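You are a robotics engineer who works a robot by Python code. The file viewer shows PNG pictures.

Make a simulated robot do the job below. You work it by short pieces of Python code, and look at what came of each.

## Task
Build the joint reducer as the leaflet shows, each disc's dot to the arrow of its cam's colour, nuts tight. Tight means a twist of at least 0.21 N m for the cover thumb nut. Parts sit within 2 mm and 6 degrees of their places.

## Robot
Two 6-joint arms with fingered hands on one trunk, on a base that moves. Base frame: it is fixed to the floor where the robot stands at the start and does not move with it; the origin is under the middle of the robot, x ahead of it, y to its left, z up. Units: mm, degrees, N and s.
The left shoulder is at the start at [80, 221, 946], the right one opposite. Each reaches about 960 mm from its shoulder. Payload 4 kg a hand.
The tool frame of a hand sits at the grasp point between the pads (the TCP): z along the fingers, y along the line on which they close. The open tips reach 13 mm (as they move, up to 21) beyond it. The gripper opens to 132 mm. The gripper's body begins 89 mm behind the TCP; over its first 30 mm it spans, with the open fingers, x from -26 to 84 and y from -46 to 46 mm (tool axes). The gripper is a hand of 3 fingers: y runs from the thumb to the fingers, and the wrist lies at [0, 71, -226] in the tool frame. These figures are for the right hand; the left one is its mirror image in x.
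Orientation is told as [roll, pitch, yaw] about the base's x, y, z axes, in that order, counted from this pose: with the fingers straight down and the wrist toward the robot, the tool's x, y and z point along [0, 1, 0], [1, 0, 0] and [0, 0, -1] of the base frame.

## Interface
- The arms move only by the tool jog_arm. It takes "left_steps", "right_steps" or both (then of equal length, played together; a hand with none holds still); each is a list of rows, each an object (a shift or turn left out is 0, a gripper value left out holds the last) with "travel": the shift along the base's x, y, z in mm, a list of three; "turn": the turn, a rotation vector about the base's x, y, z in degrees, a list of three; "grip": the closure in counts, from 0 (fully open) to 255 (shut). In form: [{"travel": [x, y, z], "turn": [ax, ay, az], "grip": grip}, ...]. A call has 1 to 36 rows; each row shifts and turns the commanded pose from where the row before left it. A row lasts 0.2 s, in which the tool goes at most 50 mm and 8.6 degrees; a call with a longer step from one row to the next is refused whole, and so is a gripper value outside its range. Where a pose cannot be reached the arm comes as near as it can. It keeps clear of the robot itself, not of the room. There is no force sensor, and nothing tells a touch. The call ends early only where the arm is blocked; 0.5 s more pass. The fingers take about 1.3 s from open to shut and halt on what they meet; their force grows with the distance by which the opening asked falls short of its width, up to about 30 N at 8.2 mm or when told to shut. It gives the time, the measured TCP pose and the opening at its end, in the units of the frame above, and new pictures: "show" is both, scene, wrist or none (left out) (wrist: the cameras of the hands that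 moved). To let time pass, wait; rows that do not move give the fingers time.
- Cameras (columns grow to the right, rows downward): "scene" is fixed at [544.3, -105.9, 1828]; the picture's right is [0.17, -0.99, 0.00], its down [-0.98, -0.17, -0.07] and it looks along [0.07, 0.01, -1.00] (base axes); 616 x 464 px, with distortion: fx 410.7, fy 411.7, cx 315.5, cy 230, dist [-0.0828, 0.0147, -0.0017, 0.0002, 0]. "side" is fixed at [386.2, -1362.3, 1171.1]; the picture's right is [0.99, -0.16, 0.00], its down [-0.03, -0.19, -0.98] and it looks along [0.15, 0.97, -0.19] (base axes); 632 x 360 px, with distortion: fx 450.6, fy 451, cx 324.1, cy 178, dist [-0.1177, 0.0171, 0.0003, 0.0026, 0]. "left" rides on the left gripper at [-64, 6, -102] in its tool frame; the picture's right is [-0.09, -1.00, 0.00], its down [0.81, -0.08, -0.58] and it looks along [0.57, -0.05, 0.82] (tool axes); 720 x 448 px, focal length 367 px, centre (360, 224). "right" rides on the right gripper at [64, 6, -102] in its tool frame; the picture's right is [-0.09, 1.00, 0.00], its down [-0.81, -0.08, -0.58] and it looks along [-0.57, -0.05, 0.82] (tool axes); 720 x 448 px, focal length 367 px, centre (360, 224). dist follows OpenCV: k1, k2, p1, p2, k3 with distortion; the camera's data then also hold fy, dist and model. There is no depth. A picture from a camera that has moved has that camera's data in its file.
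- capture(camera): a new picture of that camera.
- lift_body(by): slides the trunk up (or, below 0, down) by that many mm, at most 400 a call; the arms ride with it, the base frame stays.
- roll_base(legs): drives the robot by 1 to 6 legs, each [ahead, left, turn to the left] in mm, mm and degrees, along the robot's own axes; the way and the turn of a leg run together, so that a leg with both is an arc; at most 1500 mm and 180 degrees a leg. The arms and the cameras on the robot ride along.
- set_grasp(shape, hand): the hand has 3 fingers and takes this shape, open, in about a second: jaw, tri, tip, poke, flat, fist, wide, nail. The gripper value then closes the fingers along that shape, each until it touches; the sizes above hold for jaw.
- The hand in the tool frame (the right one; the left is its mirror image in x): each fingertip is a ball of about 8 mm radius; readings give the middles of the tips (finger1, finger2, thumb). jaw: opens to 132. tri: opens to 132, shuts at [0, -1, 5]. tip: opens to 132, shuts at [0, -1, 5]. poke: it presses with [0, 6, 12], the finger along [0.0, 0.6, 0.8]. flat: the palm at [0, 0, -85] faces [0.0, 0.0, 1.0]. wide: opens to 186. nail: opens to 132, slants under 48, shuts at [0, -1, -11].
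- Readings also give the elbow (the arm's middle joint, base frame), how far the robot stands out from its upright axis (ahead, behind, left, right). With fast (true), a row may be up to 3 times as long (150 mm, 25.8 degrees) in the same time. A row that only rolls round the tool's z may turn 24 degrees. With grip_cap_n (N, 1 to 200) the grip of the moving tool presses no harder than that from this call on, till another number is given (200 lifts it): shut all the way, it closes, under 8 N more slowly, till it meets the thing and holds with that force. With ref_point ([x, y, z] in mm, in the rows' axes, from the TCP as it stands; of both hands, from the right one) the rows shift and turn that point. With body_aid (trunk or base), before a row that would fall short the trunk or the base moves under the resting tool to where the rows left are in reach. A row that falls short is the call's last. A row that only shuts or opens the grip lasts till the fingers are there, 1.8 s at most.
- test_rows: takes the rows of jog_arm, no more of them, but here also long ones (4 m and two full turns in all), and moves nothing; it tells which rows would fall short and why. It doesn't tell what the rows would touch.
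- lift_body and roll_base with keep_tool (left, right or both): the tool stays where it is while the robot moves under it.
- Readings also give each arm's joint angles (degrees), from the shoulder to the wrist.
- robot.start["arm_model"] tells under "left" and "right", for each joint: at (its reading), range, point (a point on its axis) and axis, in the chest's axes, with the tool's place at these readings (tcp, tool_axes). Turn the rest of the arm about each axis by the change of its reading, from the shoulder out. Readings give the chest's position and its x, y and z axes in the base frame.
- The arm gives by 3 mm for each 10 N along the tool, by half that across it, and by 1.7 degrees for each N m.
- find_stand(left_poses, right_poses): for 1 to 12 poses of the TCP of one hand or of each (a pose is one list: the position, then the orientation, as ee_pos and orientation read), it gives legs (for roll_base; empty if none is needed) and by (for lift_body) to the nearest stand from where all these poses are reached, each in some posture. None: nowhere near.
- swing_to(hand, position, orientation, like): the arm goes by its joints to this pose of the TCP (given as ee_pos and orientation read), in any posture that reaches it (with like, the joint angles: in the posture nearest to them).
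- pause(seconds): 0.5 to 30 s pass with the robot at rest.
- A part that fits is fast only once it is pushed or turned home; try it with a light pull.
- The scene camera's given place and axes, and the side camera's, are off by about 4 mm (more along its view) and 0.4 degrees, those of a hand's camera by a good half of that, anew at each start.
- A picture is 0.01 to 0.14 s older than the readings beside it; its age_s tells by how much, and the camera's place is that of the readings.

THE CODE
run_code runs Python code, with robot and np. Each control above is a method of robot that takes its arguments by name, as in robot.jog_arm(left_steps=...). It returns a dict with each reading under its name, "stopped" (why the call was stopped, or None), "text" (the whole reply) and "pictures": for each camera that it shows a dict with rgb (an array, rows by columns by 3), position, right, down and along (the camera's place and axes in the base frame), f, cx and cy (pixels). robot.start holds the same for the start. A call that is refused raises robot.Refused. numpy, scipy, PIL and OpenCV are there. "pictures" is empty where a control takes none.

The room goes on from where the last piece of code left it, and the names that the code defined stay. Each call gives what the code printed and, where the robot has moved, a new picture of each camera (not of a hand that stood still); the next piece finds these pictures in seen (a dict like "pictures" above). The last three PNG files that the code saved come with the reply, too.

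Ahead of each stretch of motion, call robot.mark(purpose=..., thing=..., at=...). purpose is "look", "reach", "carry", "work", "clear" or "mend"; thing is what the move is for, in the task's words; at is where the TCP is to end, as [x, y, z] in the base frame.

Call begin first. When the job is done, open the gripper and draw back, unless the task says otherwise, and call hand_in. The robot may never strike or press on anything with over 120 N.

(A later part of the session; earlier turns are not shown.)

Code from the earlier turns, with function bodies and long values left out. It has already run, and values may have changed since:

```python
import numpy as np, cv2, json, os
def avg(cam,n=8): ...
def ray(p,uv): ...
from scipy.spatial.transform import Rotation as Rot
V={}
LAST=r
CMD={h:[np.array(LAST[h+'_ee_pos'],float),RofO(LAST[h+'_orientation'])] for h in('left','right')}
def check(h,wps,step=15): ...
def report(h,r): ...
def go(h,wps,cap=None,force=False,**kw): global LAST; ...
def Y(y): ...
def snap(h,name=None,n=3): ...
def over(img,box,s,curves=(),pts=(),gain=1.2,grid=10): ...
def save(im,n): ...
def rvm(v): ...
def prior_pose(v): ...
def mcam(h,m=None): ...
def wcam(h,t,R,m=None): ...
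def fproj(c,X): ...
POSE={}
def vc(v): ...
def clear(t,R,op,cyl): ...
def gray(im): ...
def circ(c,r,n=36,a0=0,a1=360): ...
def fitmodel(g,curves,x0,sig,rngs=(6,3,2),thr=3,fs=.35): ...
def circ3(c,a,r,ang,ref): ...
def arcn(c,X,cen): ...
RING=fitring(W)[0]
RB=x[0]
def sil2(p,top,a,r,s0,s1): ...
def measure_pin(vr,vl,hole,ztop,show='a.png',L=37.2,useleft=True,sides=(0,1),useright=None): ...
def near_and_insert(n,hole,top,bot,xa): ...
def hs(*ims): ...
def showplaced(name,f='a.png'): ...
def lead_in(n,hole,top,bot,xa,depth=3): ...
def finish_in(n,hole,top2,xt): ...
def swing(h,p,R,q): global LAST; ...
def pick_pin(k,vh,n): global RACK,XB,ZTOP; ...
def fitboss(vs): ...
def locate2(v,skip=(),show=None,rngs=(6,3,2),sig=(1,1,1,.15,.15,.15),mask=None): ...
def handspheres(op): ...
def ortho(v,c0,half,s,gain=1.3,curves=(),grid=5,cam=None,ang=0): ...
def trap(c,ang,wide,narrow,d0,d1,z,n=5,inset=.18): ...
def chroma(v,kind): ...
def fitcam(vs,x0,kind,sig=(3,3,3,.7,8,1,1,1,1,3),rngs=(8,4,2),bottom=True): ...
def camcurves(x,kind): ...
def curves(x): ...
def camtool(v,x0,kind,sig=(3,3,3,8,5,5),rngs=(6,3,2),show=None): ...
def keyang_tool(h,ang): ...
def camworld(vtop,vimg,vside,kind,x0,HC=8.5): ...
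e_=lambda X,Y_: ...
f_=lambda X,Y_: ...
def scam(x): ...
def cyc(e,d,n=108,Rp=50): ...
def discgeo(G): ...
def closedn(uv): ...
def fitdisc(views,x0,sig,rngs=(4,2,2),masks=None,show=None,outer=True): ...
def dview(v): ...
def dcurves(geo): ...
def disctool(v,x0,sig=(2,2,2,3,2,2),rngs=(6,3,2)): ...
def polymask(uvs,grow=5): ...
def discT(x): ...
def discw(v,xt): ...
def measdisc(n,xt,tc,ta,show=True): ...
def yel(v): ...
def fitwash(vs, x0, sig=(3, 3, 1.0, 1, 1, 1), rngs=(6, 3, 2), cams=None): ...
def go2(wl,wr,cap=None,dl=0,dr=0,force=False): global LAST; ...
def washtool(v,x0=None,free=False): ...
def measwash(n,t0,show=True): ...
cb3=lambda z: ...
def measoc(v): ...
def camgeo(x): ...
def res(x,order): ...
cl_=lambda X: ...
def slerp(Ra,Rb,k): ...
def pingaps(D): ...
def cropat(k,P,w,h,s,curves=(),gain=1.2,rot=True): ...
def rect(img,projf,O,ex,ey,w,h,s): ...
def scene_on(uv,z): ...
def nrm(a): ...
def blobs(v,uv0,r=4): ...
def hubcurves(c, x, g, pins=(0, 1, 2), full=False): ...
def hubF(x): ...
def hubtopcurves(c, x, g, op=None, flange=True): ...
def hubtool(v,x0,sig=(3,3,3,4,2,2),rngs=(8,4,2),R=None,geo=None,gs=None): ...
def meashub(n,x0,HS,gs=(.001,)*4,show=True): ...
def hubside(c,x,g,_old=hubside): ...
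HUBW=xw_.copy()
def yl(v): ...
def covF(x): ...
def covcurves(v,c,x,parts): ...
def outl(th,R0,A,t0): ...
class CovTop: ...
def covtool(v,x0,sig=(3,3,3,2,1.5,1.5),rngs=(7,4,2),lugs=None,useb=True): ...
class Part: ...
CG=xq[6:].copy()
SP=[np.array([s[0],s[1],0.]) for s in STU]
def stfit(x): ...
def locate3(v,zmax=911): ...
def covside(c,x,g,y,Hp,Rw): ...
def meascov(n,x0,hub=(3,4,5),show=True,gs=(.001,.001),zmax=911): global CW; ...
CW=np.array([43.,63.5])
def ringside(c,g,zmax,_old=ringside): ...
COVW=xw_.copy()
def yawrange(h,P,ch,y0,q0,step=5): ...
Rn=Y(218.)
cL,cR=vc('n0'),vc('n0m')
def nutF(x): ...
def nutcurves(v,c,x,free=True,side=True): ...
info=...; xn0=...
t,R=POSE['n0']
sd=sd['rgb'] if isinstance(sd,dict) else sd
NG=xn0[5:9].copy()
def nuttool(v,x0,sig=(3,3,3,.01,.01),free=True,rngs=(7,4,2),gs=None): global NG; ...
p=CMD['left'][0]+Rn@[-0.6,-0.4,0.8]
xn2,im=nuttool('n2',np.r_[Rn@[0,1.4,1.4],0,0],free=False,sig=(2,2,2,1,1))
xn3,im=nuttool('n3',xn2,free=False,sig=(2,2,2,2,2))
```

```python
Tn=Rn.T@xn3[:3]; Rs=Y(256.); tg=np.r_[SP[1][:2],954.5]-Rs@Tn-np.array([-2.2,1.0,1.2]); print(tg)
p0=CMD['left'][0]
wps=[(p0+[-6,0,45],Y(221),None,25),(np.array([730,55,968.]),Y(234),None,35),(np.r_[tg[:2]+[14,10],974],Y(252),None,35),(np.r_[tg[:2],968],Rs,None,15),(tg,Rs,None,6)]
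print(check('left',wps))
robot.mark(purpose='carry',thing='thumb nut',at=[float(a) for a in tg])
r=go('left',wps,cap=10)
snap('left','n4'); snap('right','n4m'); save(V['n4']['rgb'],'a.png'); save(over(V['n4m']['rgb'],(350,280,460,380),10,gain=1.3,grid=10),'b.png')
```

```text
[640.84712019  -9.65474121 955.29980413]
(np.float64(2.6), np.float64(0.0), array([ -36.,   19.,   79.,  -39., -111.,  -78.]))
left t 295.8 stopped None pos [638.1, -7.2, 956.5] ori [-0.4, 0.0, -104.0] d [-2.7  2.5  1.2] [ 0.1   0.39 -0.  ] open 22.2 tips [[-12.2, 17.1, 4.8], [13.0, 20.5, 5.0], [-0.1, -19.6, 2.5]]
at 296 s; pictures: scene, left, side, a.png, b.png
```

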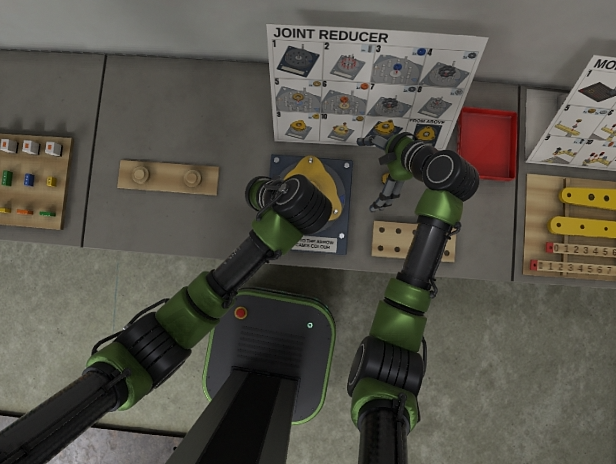

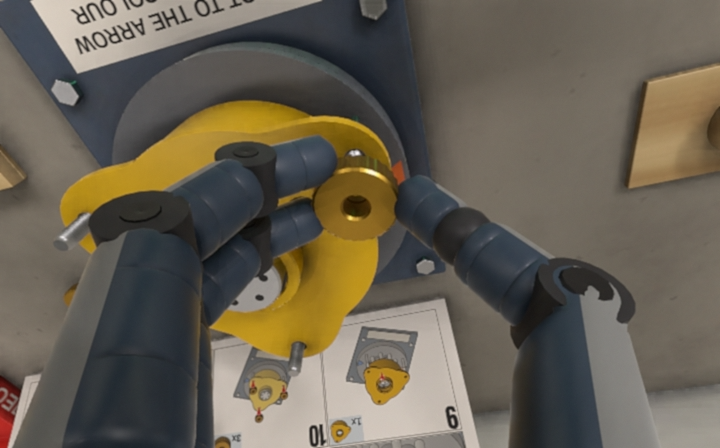

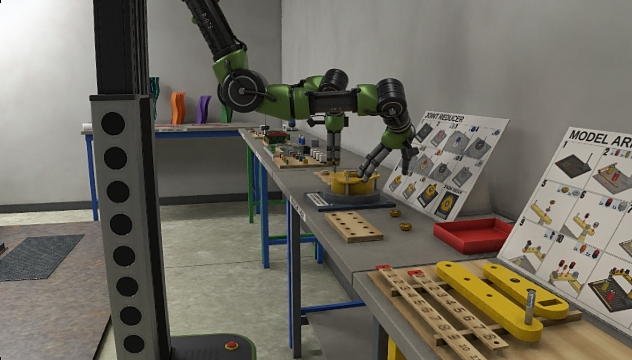

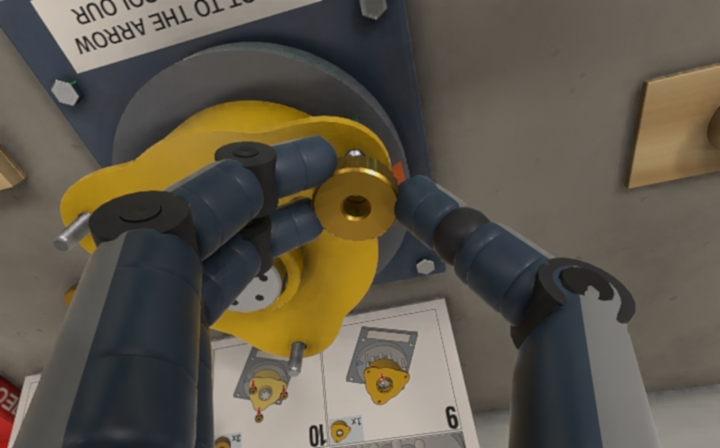

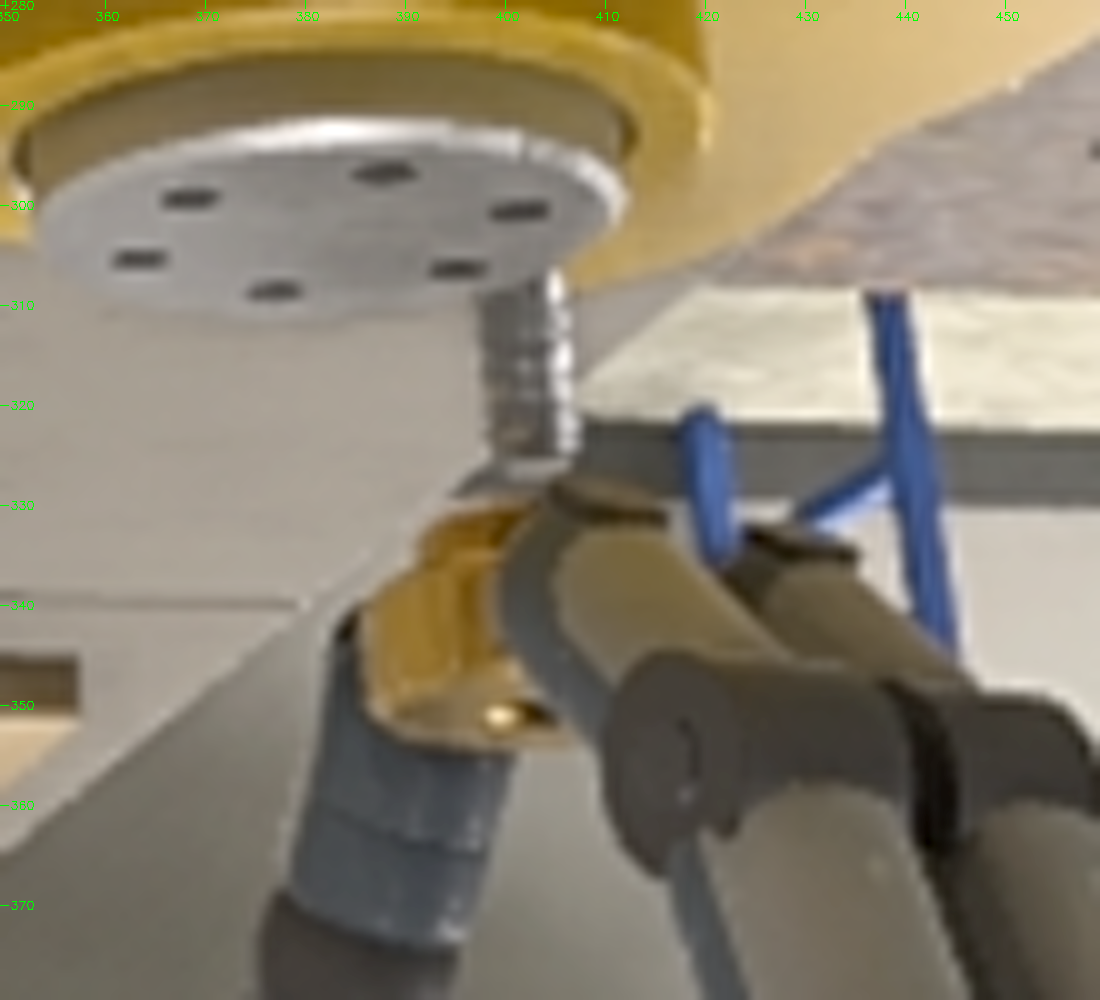

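```python
COVW[2]=917.3; COVW[4:6]=0
def occ2(h,uv,op):
    s=handspheres(max(op,23.)); s=s.copy()
    c=mcam(h); r=ray(c,uv); d=s[:,:3]-c['position']; al=r@d.T; dist=np.sqrt(np.maximum((d**2).sum(1)[None]-al**2,0)); return (dist<s[:,3]+2.0).any(1)
NUTS={}   # stud index -> nut top z, for masking
def locate4(v,show=None,sig=(1.5,1.5,1.5,.25,.25,.3),rngs=(6,3,2),held=True):
    h=V[v]['hand']; t,R=prior_pose(V[v]); c0=wcam(h,t,R); op=V[v]['rd'][h+'_opening']; g=gray(V[v]['rgb']); y=yl(v)
    polys=[fproj(c0,np.r_[circ(np.r_[SP[k][:2],z],15.5,16),circ(np.r_[SP[k][:2],z-11],15.5,16)]) for k,z in NUTS.items()]
    if held: polys.append(fproj(mcam(h),np.r_[circ([0,2,1],16,16),circ([0,2,12],16,16)]))
    mk=polymask(polys,2) if polys else (lambda uv:np.ones(len(uv),bool))
    def vis(X):
        uv=fproj(c0,X); return (~occ2(h,uv,op))&(uv[:,0]>8)&(uv[:,0]<712)&(uv[:,1]>8)&(uv[:,1]<440)&mk(uv)&((X-c0['position'])@c0['along']>30)
    th=np.arange(0,360,2.); r_=outl(th,*CG[:3]); X=np.c_[r_*np.cos(np.radians(th)),r_*np.sin(np.radians(th)),0*th]@covF(COVW).T+COVW[:3]
    nw=np.c_[closedn(X[:,:2]),0*th]; far=((X-c0['position'])*nw).sum(1)>0; X[~far,2]-=CG[7]
    feats=[(X,vis(X)&(far|(r_>68))&(far==np.roll(far,1))&(far==np.roll(far,-1)),-1,y,COVW[:3])]
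    def hidden(X):
        d=X-c0['position']; hid=np.zeros(len(X),bool)
        for z in(917.3,911):
            P=c0['position']+d*((z-c0['position'][2])/d[:,2])[:,None]-COVW[:3]; hid|=np.hypot(P[:,0],P[:,1])<outl(np.degrees(np.arctan2(P[:,1],P[:,0]))-COVW[3],*CG[:3])+2
        return hid
    B=circ(RING[:3],RB,160); feats.append((B,vis(B)&~hidden(B),0,g,RING[:3]))
    W=circ(np.r_[COVW[:2],873.6],CW[1],120); nearw=((W-c0['position'])[:,:2]*(W[:,:2]-COVW[:2])).sum(1)<0; feats.append((W,vis(W)&nearw&~hidden(W),-1,y,RING[:3]))
    F=hubF(HUBW)
    for k in range(6):
        P=HUBW[:3]+F@[13*np.cos(k*np.pi/3),13*np.sin(k*np.pi/3),0]; Xh=circ(P,1.97,12); ok=vis(Xh)
        if ok.all(): feats.append((Xh,ok,1,g,P))
    def curves(x):
        c=wcam(h,t+x[:3],rvm(x[3:6])@R); out=[]
        for X,ok,pol,gg,cen in feats:
            if ok.sum()<3: continue
            uv,n=arcn(c,X,cen); out.append((uv[ok],pol,n[ok],gg))
        return out
    x,info=fitmodel(None,curves,np.zeros(6),sig,rngs); POSE[v]=(t+x[:3],rvm(x[3:6])@R)
    print(v,'dpose',x.round(2),info['n'],info['inl'],'vs cmd',(POSE[v][0]-V[v]['cmd'][0]).round(2))
    if show:
        c=vc(v); save(over(V[v]['rgb'],(0,0,720,448),2,[fproj(c,circ(SP[k]+[0,0,z],3.9,20,0,359)) for k in range(3) for z in(917.3,935.5)],pts=info['pts'],grid=0),show)
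locate4('n4',show='a.png'); locate3('n4m',870)
xn4,im=nuttool('n4',np.r_[Rs@Tn,0,0],free=False,sig=(1,1,1,2,2),rngs=(3,2))
t,R=POSE['n4']; nb=t+R@Tn-[0,0,14]; print('nut bottom - stud',(nb-SP[1]-[0,0,935.5]).round(2))
cR=vc('n4m'); nt=t+R@Tn
save(hs(over(V['n4m']['rgb'],(375,300,425,360),14,[fproj(cR,q) for q in(circ(SP[1]+[0,0,935.5],3.9,30,0,359),circ(nt-[0,0,1],14.7,40,0,359),circ(nt-[0,0,10],14.7,40,0,359),circ(nb,9.5,40,0,359))],gain=1.3,grid=10),im),'b.png')
```

```text
n4 dpose [ 0.61 -0.22  0.44 -0.26 -0.29  0.33] 165 111 vs cmd [-2.7   1.99  1.42]
n4 nut [ 1.45 -2.73 -2.5  -1.36  0.13 14.    5.01 14.45  9.89] 29 24 tool [2.07 2.29 2.5 ]
nut bottom - stud [-0.49  0.99  5.23]
at 296 s; pictures: a.png, b.png
```

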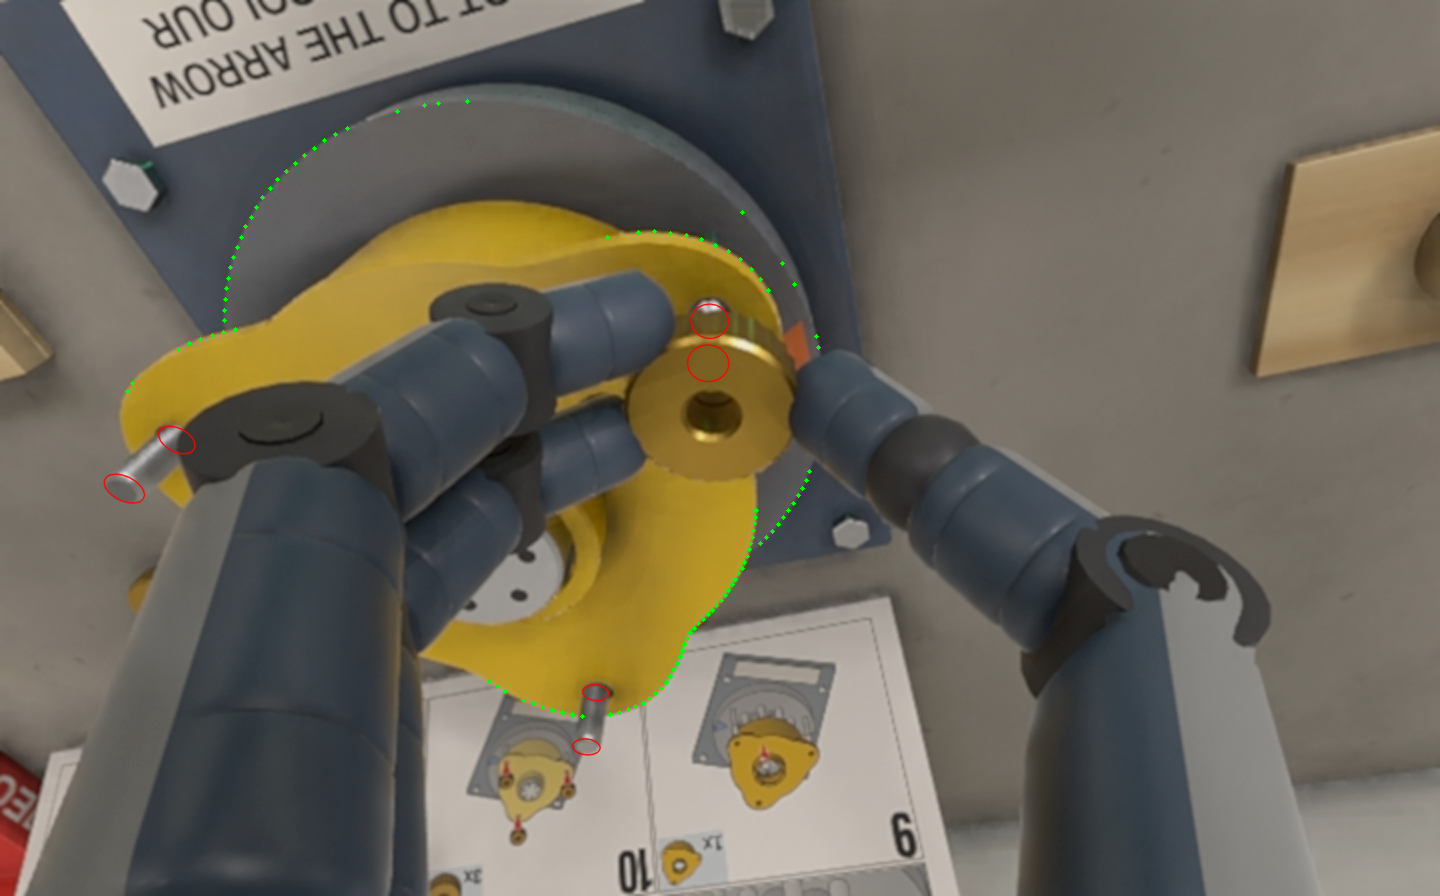

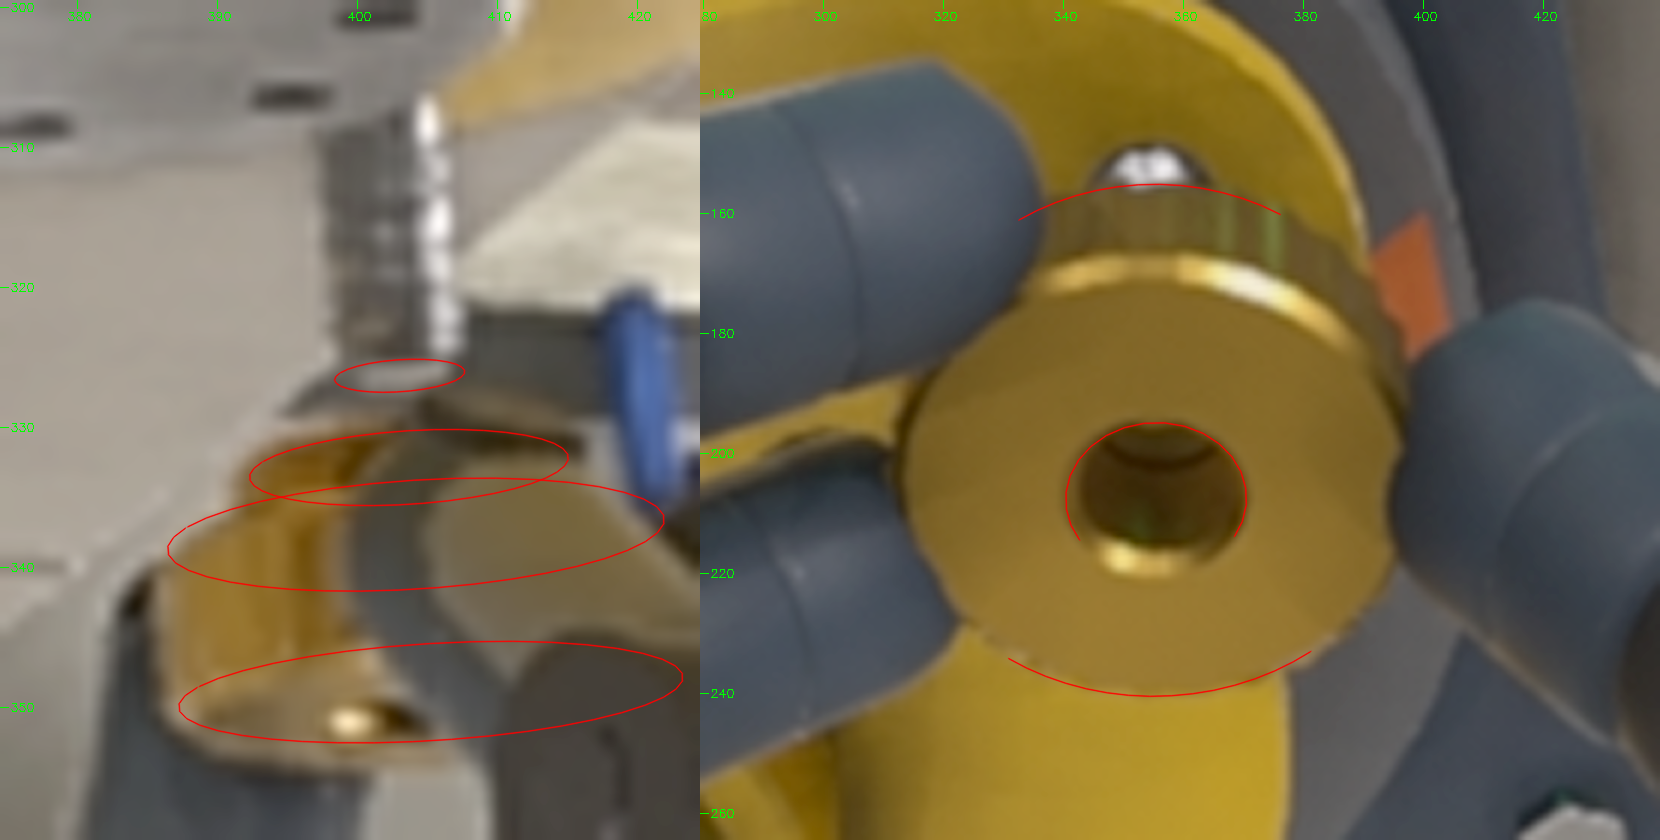

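```python
p=CMD['left'][0]+[-0.2,-0.7,-4.2]
r=go('left',[(p,Rs,None,2)],cap=10)
def shownut(n,Tn,k,box=(375,295,425,355),H_=15.5,zm=870):
    locate4(n); locate3(n+'m',zm); t,R=POSE[n]; nt=t+R@Tn; nb=nt-[0,0,H_]; print('nut bottom - stud',(nb-SP[k]-[0,0,935.5]).round(2),'gap to cover',round(nb[2]-917.3,2))
    cR=vc(n+'m'); cL=vc(n)
    save(hs(over(V[n+'m']['rgb'],box,14,[fproj(cR,q) for q in(circ(SP[k]+[0,0,935.5],3.9,30,0,359),circ(nt-[0,0,1],14.7,40,0,359),circ(nt-[0,0,11],14.7,40,0,359),circ(nb,10,40,0,359))],gain=1.3,grid=10),
        over(V[n]['rgb'],(290,125,430,265),6,[fproj(cL,q) for q in(circ(SP[k]+[0,0,917.3],3.9,30,0,359),circ(nt,5,30,0,359))],gain=1.5,grid=20)),'b.png')
Tn=np.array([1.0,2.4,1.0])
snap('left','n5'); snap('right','n5m'); shownut('n5',Tn,1)
```

```text
left t 296.9 stopped None pos [636.4, -8.3, 952.6] ori [-0.4, 0.0, -104.1] d [-4.2  2.1  1.5] [ 0.1   0.39 -0.1 ] open 22.2 tips [[-12.2, 17.1, 4.8], [13.0, 20.5, 5.0], [-0.1, -19.6, 2.5]]
n5 dpose [ 1.67 -0.42  0.88 -0.21 -0.29  0.34] 170 124 vs cmd [-2.63  1.62  1.54]
nut bottom - stud [-1.18  0.1   0.65] gap to cover 18.85
at 297 s; pictures: scene, left, side, b.png
```

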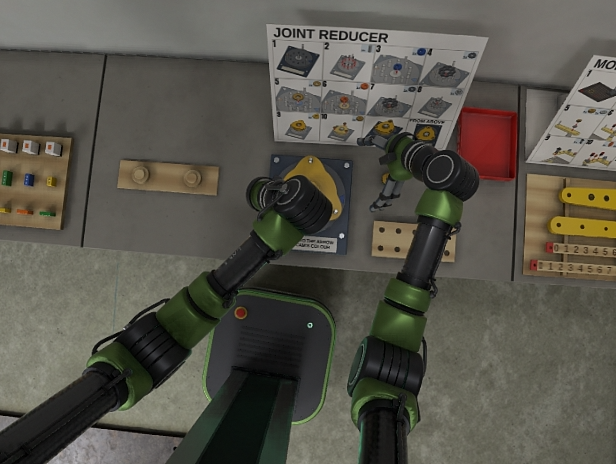

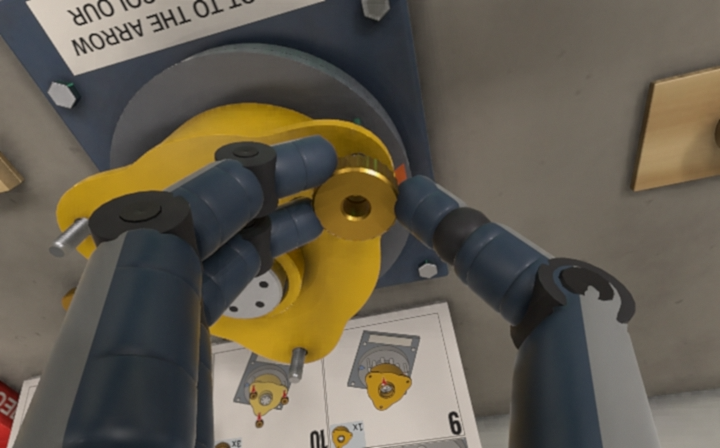

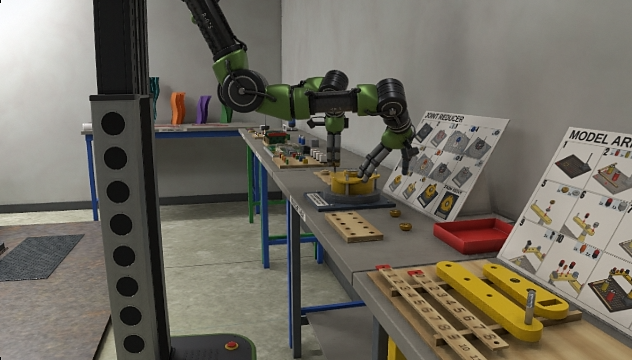

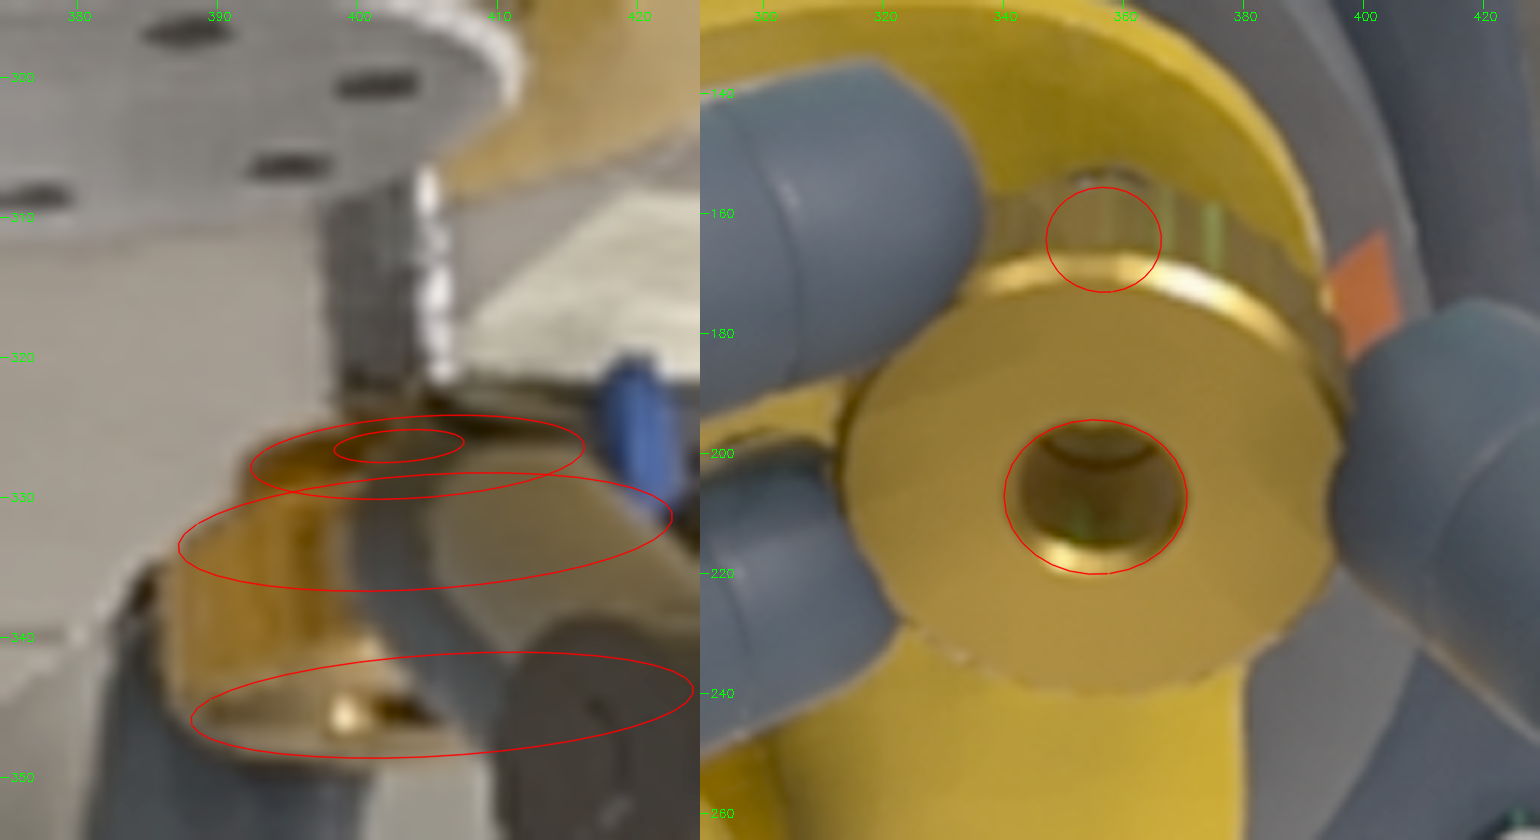

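```python
p=CMD['left'][0]+[0.1,0.1,-4.0]
r=go('left',[(p,Rs,None,1.4)],cap=10)
snap('left','n6'); snap('right','n6m'); shownut('n6',Tn,1)
```

```text
left t 297.8 stopped None pos [636.9, -8.8, 947.8] ori [-0.4, -0.1, -104.1] d [-3.8  1.5  0.7] [ 0.    0.41 -0.1 ] open 22.2 tips [[-12.2, 17.1, 4.8], [13.0, 20.5, 5.0], [0.1, -18.3, 2.6]]
n6 dpose [ 0.95 -0.56  0.91 -0.15 -0.33  0.35] 165 123 vs cmd [-2.9   0.83  1.48]
nut bottom - stud [-1.35 -0.59 -3.42] gap to cover 14.78
at 298 s; pictures: scene, left, side, b.png
```

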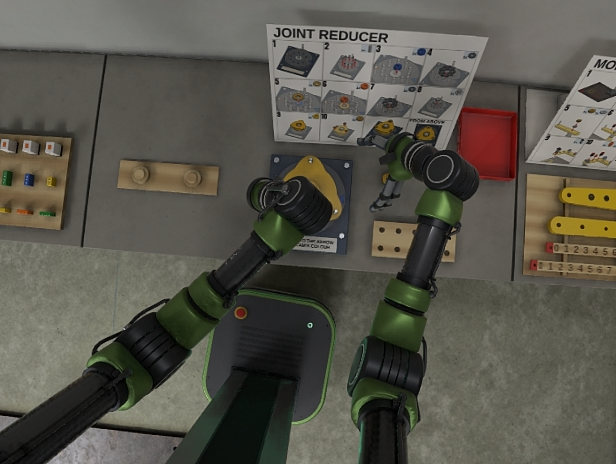

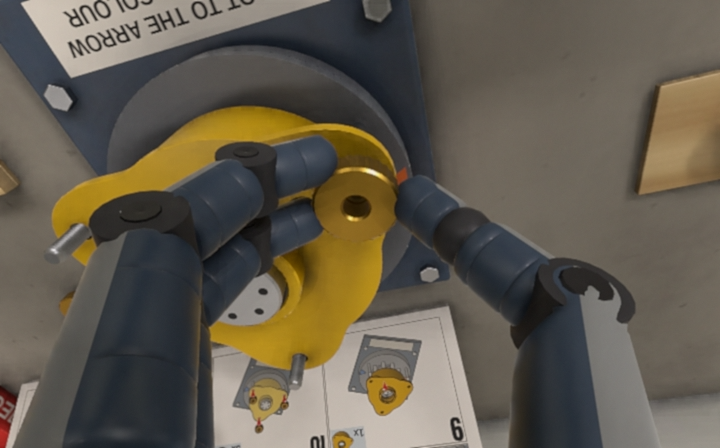

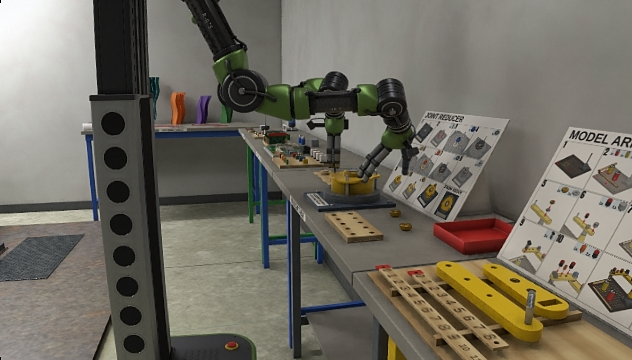

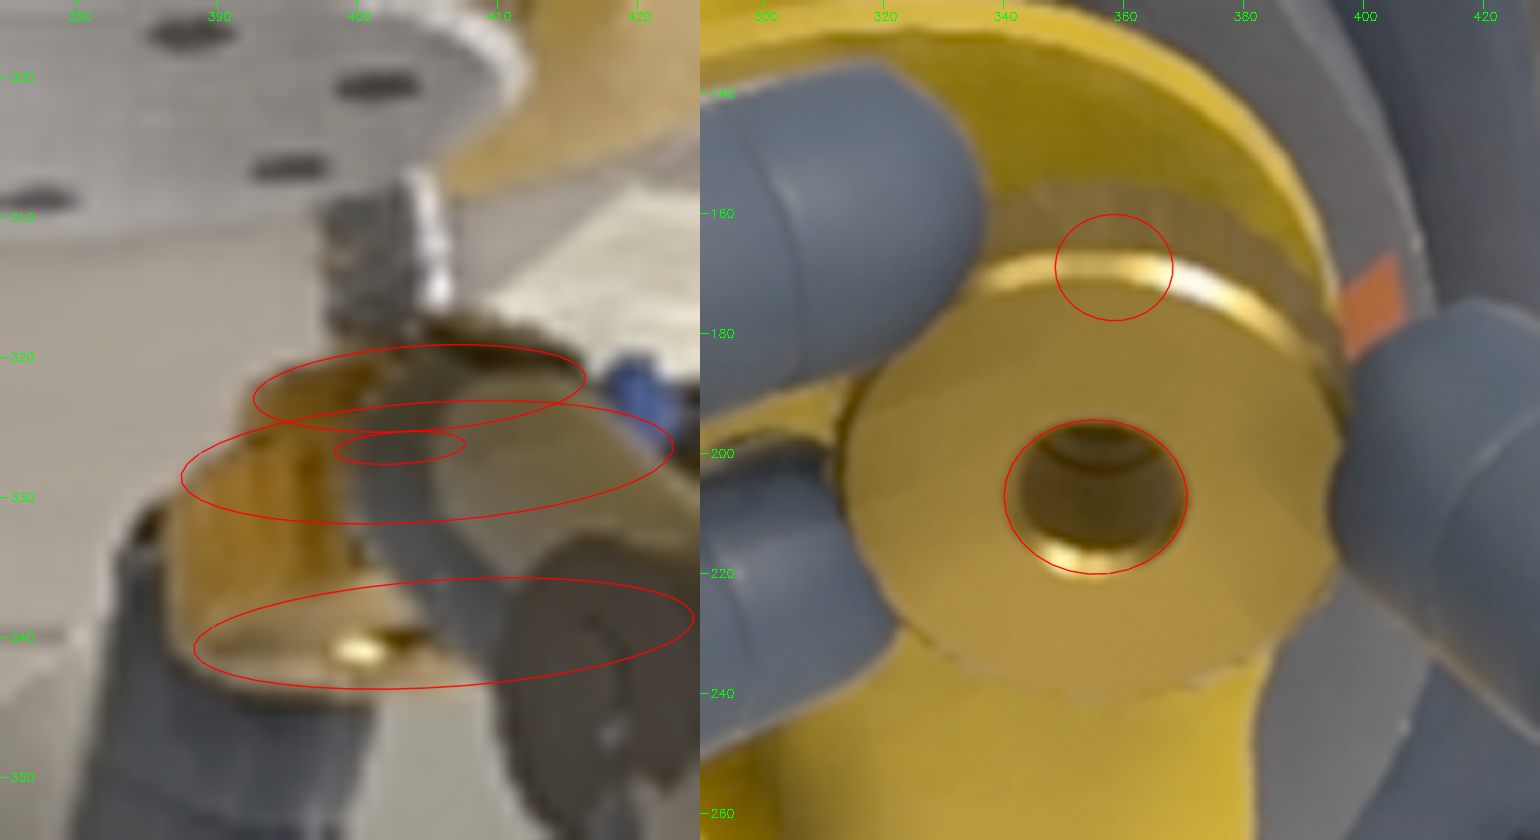

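```python
p=CMD['left'][0]+[0.2,0.3,-6.0]
r=go('left',[(p,Rs,None,1.5)],cap=10)
snap('left','n7'); snap('right','n7m'); shownut('n7',Tn,1)
```

```text
left t 299.5 stopped None pos [637.2, -9.1, 940.9] ori [-0.3, -0.1, -104.1] d [-3.7  0.9 -0.2] [-0.02  0.32 -0.1 ] open 22.2 tips [[-12.2, 17.1, 4.8], [13.0, 20.5, 5.0], [0.1, -18.3, 2.6]]
n7 dpose [ 0.55  0.14  1.22 -0.14 -0.26  0.35] 165 121 vs cmd [-2.84  1.29  1.52]
nut bottom - stud [-1.09  0.17 -9.37] gap to cover 8.83
at 300 s; pictures: scene, left, side, b.png
```

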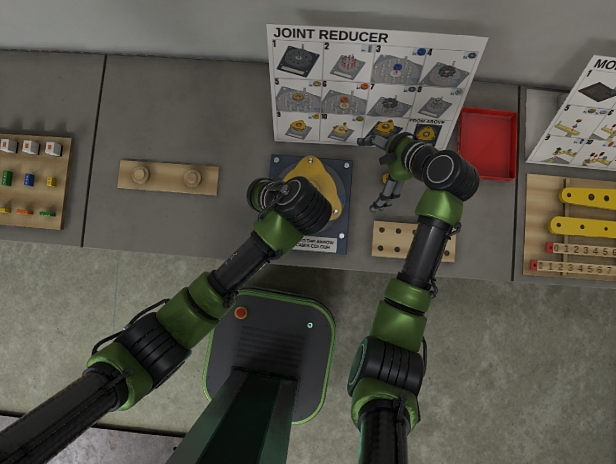

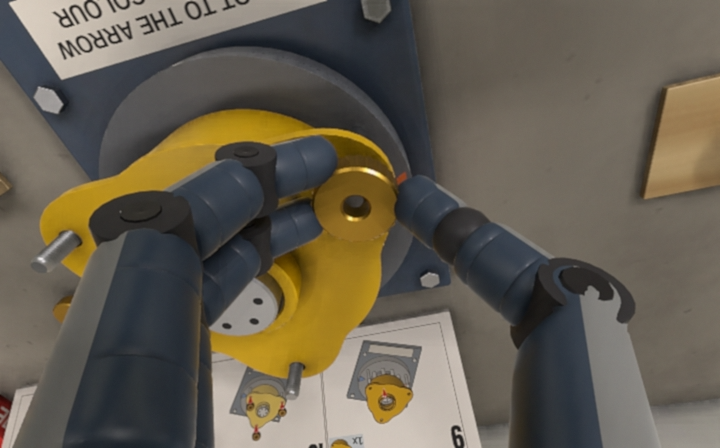

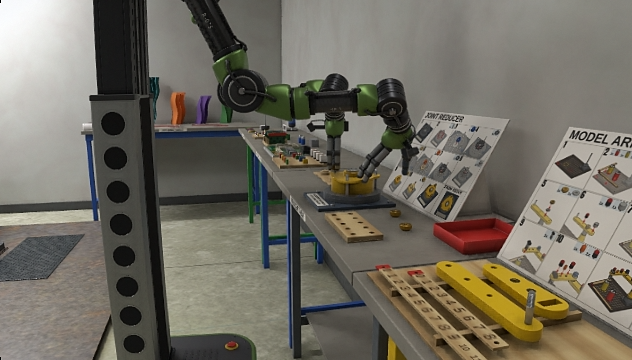

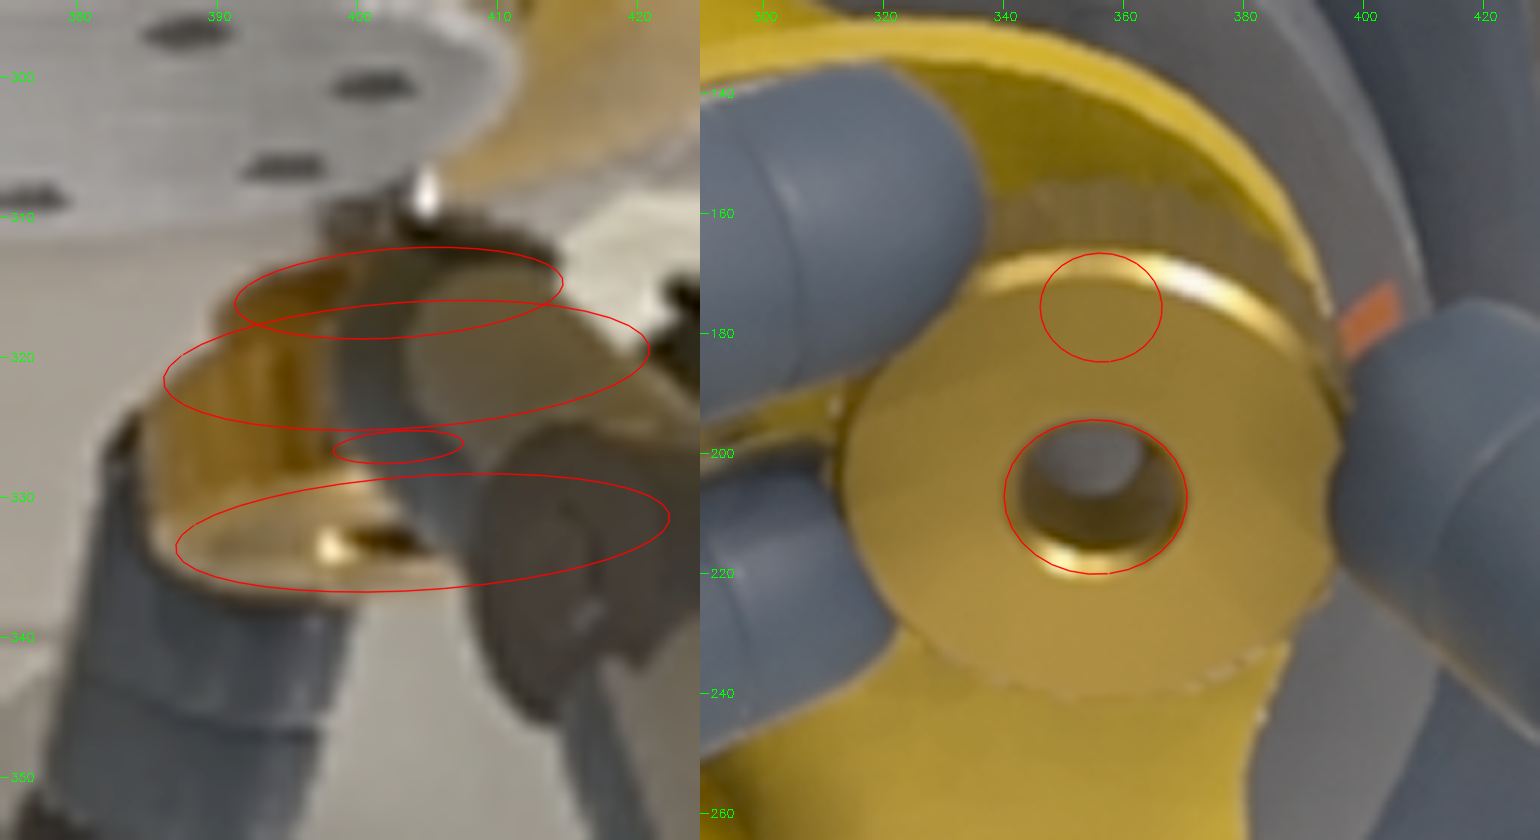

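```python
p=CMD['left'][0]+[0,0,-8.3]
r=go('left',[(p+[0,0,3],Rs,None,2),(p,Rs,None,1)],cap=10,ease=False)
snap('left','n8'); snap('right','n8m'); shownut('n8',Tn,1,box=(375,285,425,345))
```

```text
left t 300.9 stopped None pos [638.6, -8.7, 936.1] ori [-0.2, -0.1, -104.1] d [-2.3  1.3  3.3] [-0.05  0.22 -0.1 ] open 22.2 tips [[-12.2, 17.1, 4.8], [13.0, 20.5, 5.0], [0.1, -18.3, 2.6]]
n8 dpose [-0.19 -0.29  0.27 -0.23 -0.21  0.4 ] 164 126 vs cmd [-2.81  0.93  3.98]
nut bottom - stud [ -1.06  -0.19 -15.21] gap to cover 2.99
at 301 s; pictures: scene, left, side, b.png
```

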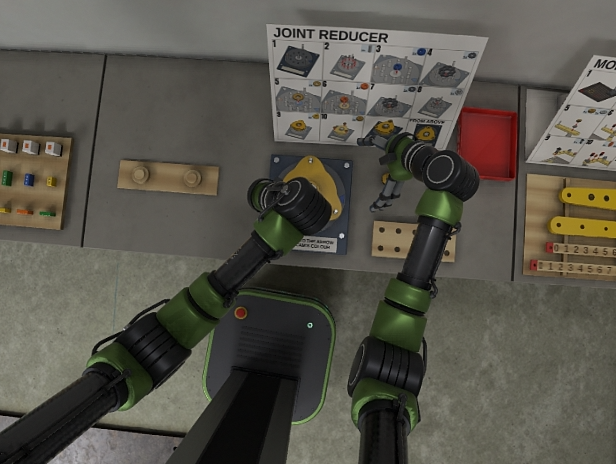

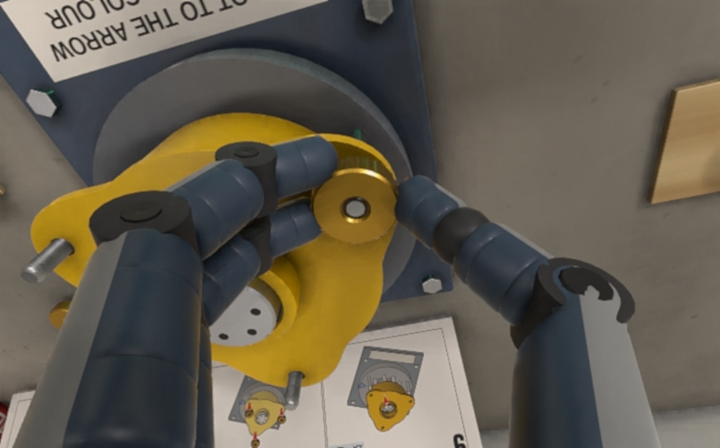

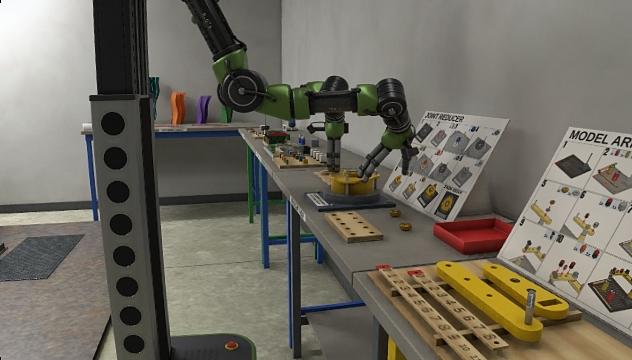

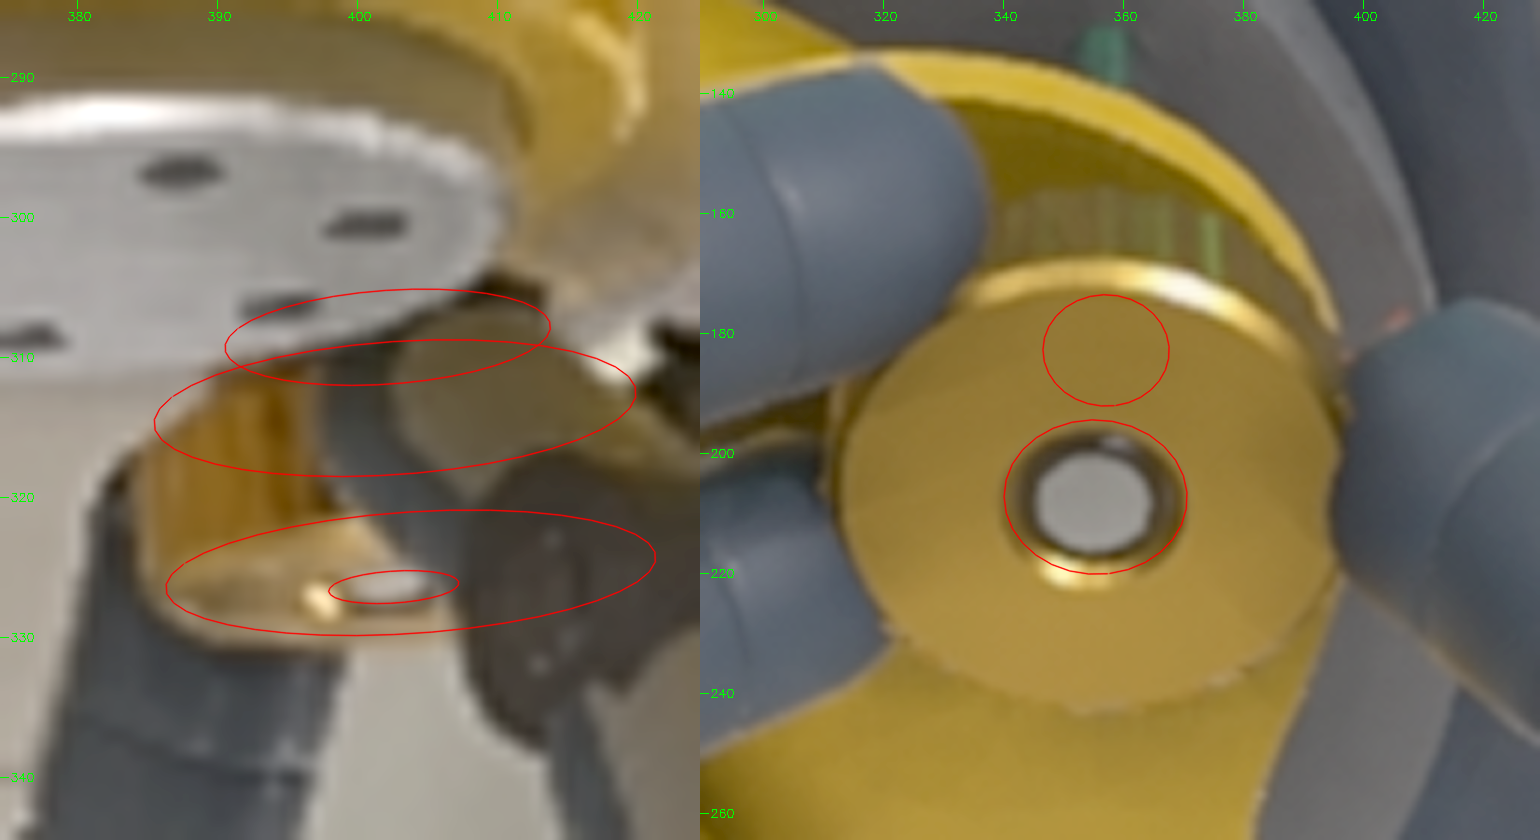

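```python
CYL=[(COVW[0],COVW[1],932.0,26.6),(HUBW[0],HUBW[1],937.2,20)]
for k in range(3):
    print(k,[round(clear(np.r_[SP[k][:2],932.5]-Y(y)@[0,2,0],Y(y),36,CYL),1) for y in range(160,330,15)])
def rows_roll(h,axis,y0,y1,T,dz=0,step=8,grip=None):
    """commanded rows that roll the hand about a vertical axis; T = axis point in the tool"""
    n=max(int(np.ceil(abs(y1-y0)/step)),1); w=np.r_[.5,np.ones(n-1),.5] if n>2 else np.ones(n); w=np.cumsum(w)/w.sum()
    p,R=CMD[h]; z0=p[2]; rows=[]
    for k in w:
        y=y0+(y1-y0)*k; R2=Y(y); p2=np.r_[axis-(R2@T)[:2],z0+dz*k]
        rw={'travel':(p2-p).tolist(),'turn':np.degrees(Rot.from_matrix(R2@R.T).as_rotvec()).tolist()}
        if grip is not None: rw['grip']=grip
        rows.append(rw); p,R=p2,R2
    return rows,p,R
def run(h,rows,p,R,cap=None):
    global LAST
    a={h+'_steps':rows}
    if cap: a['grip_cap_n']=cap
    r=robot.jog_arm(**a); LAST=r; CMD[h]=[p,R]; report(h,r)
    if r['stopped']: print(r['text'])
    return r
Tn=np.array([1.3,2.4,0.]); AX=CMD['left'][0][:2]+(Rs@Tn)[:2]; print(AX,AX-SP[1][:2])
rows,p,R=rows_roll('left',AX,256,166,Tn,dz=1.0,step=8)
print(robot.test_rows(left_steps=rows)['text'][:400])
rows2,_,_=rows_roll('left',AX,256,166,Tn,dz=1.0,step=18)
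robot.mark(purpose='work',thing='thumb nut',at=[float(a) for a in p])
r=run('left',rows,p,R,cap=10)
snap('left','n9'); snap('right','n9m'); shownut('n9',np.array([1.0,2.4,0.]),1,box=(375,285,425,345))
```

```text
0 [np.float64(4.7), np.float64(5.1), np.float64(6.0), np.float64(4.4), np.float64(6.6), np.float64(12.2), np.float64(19.6), np.float64(26.9), np.float64(34.0), np.float64(34.6), np.float64(26.1), np.float64(17.4)]
1 [np.float64(14.0), np.float64(22.4), np.float64(31.1), np.float64(35.8), np.float64(28.7), np.float64(21.6), np.float64(14.1), np.float64(7.6), np.float64(4.3), np.float64(4.5), np.float64(5.6), np.float64(3.9)]
2 [np.float64(33.5), np.float64(34.4), np.float64(26.0), np.float64(17.3), np.float64(9.9), np.float64(5.5), np.float64(4.8), np.float64(7.9), np.float64(14.4), np.float64(22.7), np.float64(31.4), np.float64(36.1)]
[641.62789208 -12.59794941] [ 2.02844924 -1.18941895]
every row is in reach
left fingertips at the last pose, as now bent (base frame): [[628.0, 6.0, 929.0], [619.0, -17.0, 929.0], [659.0, -14.0, 931.0]]
left t 304.2 stopped None pos [641.6, -9.7, 937.8] ori [-0.1, -0.2, 166.0] d [-2.7  2.2  4. ] [ 0.15  0.17 -0.  ] open 22.1 tips [[-12.7, 16.4, 5.4], [11.2, 19.0, 3.5], [0.1, -18.6, 4.4]]
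n9 dpose [ 0.06 -1.01 -0.47 -0.09  0.08  0.38] 205 161 vs cmd [-2.94  1.26  2.97]
nut bottom - stud [ -0.84   0.34 -14.23] gap to cover 3.97
at 304 s; pictures: scene, left, side, b.png
```

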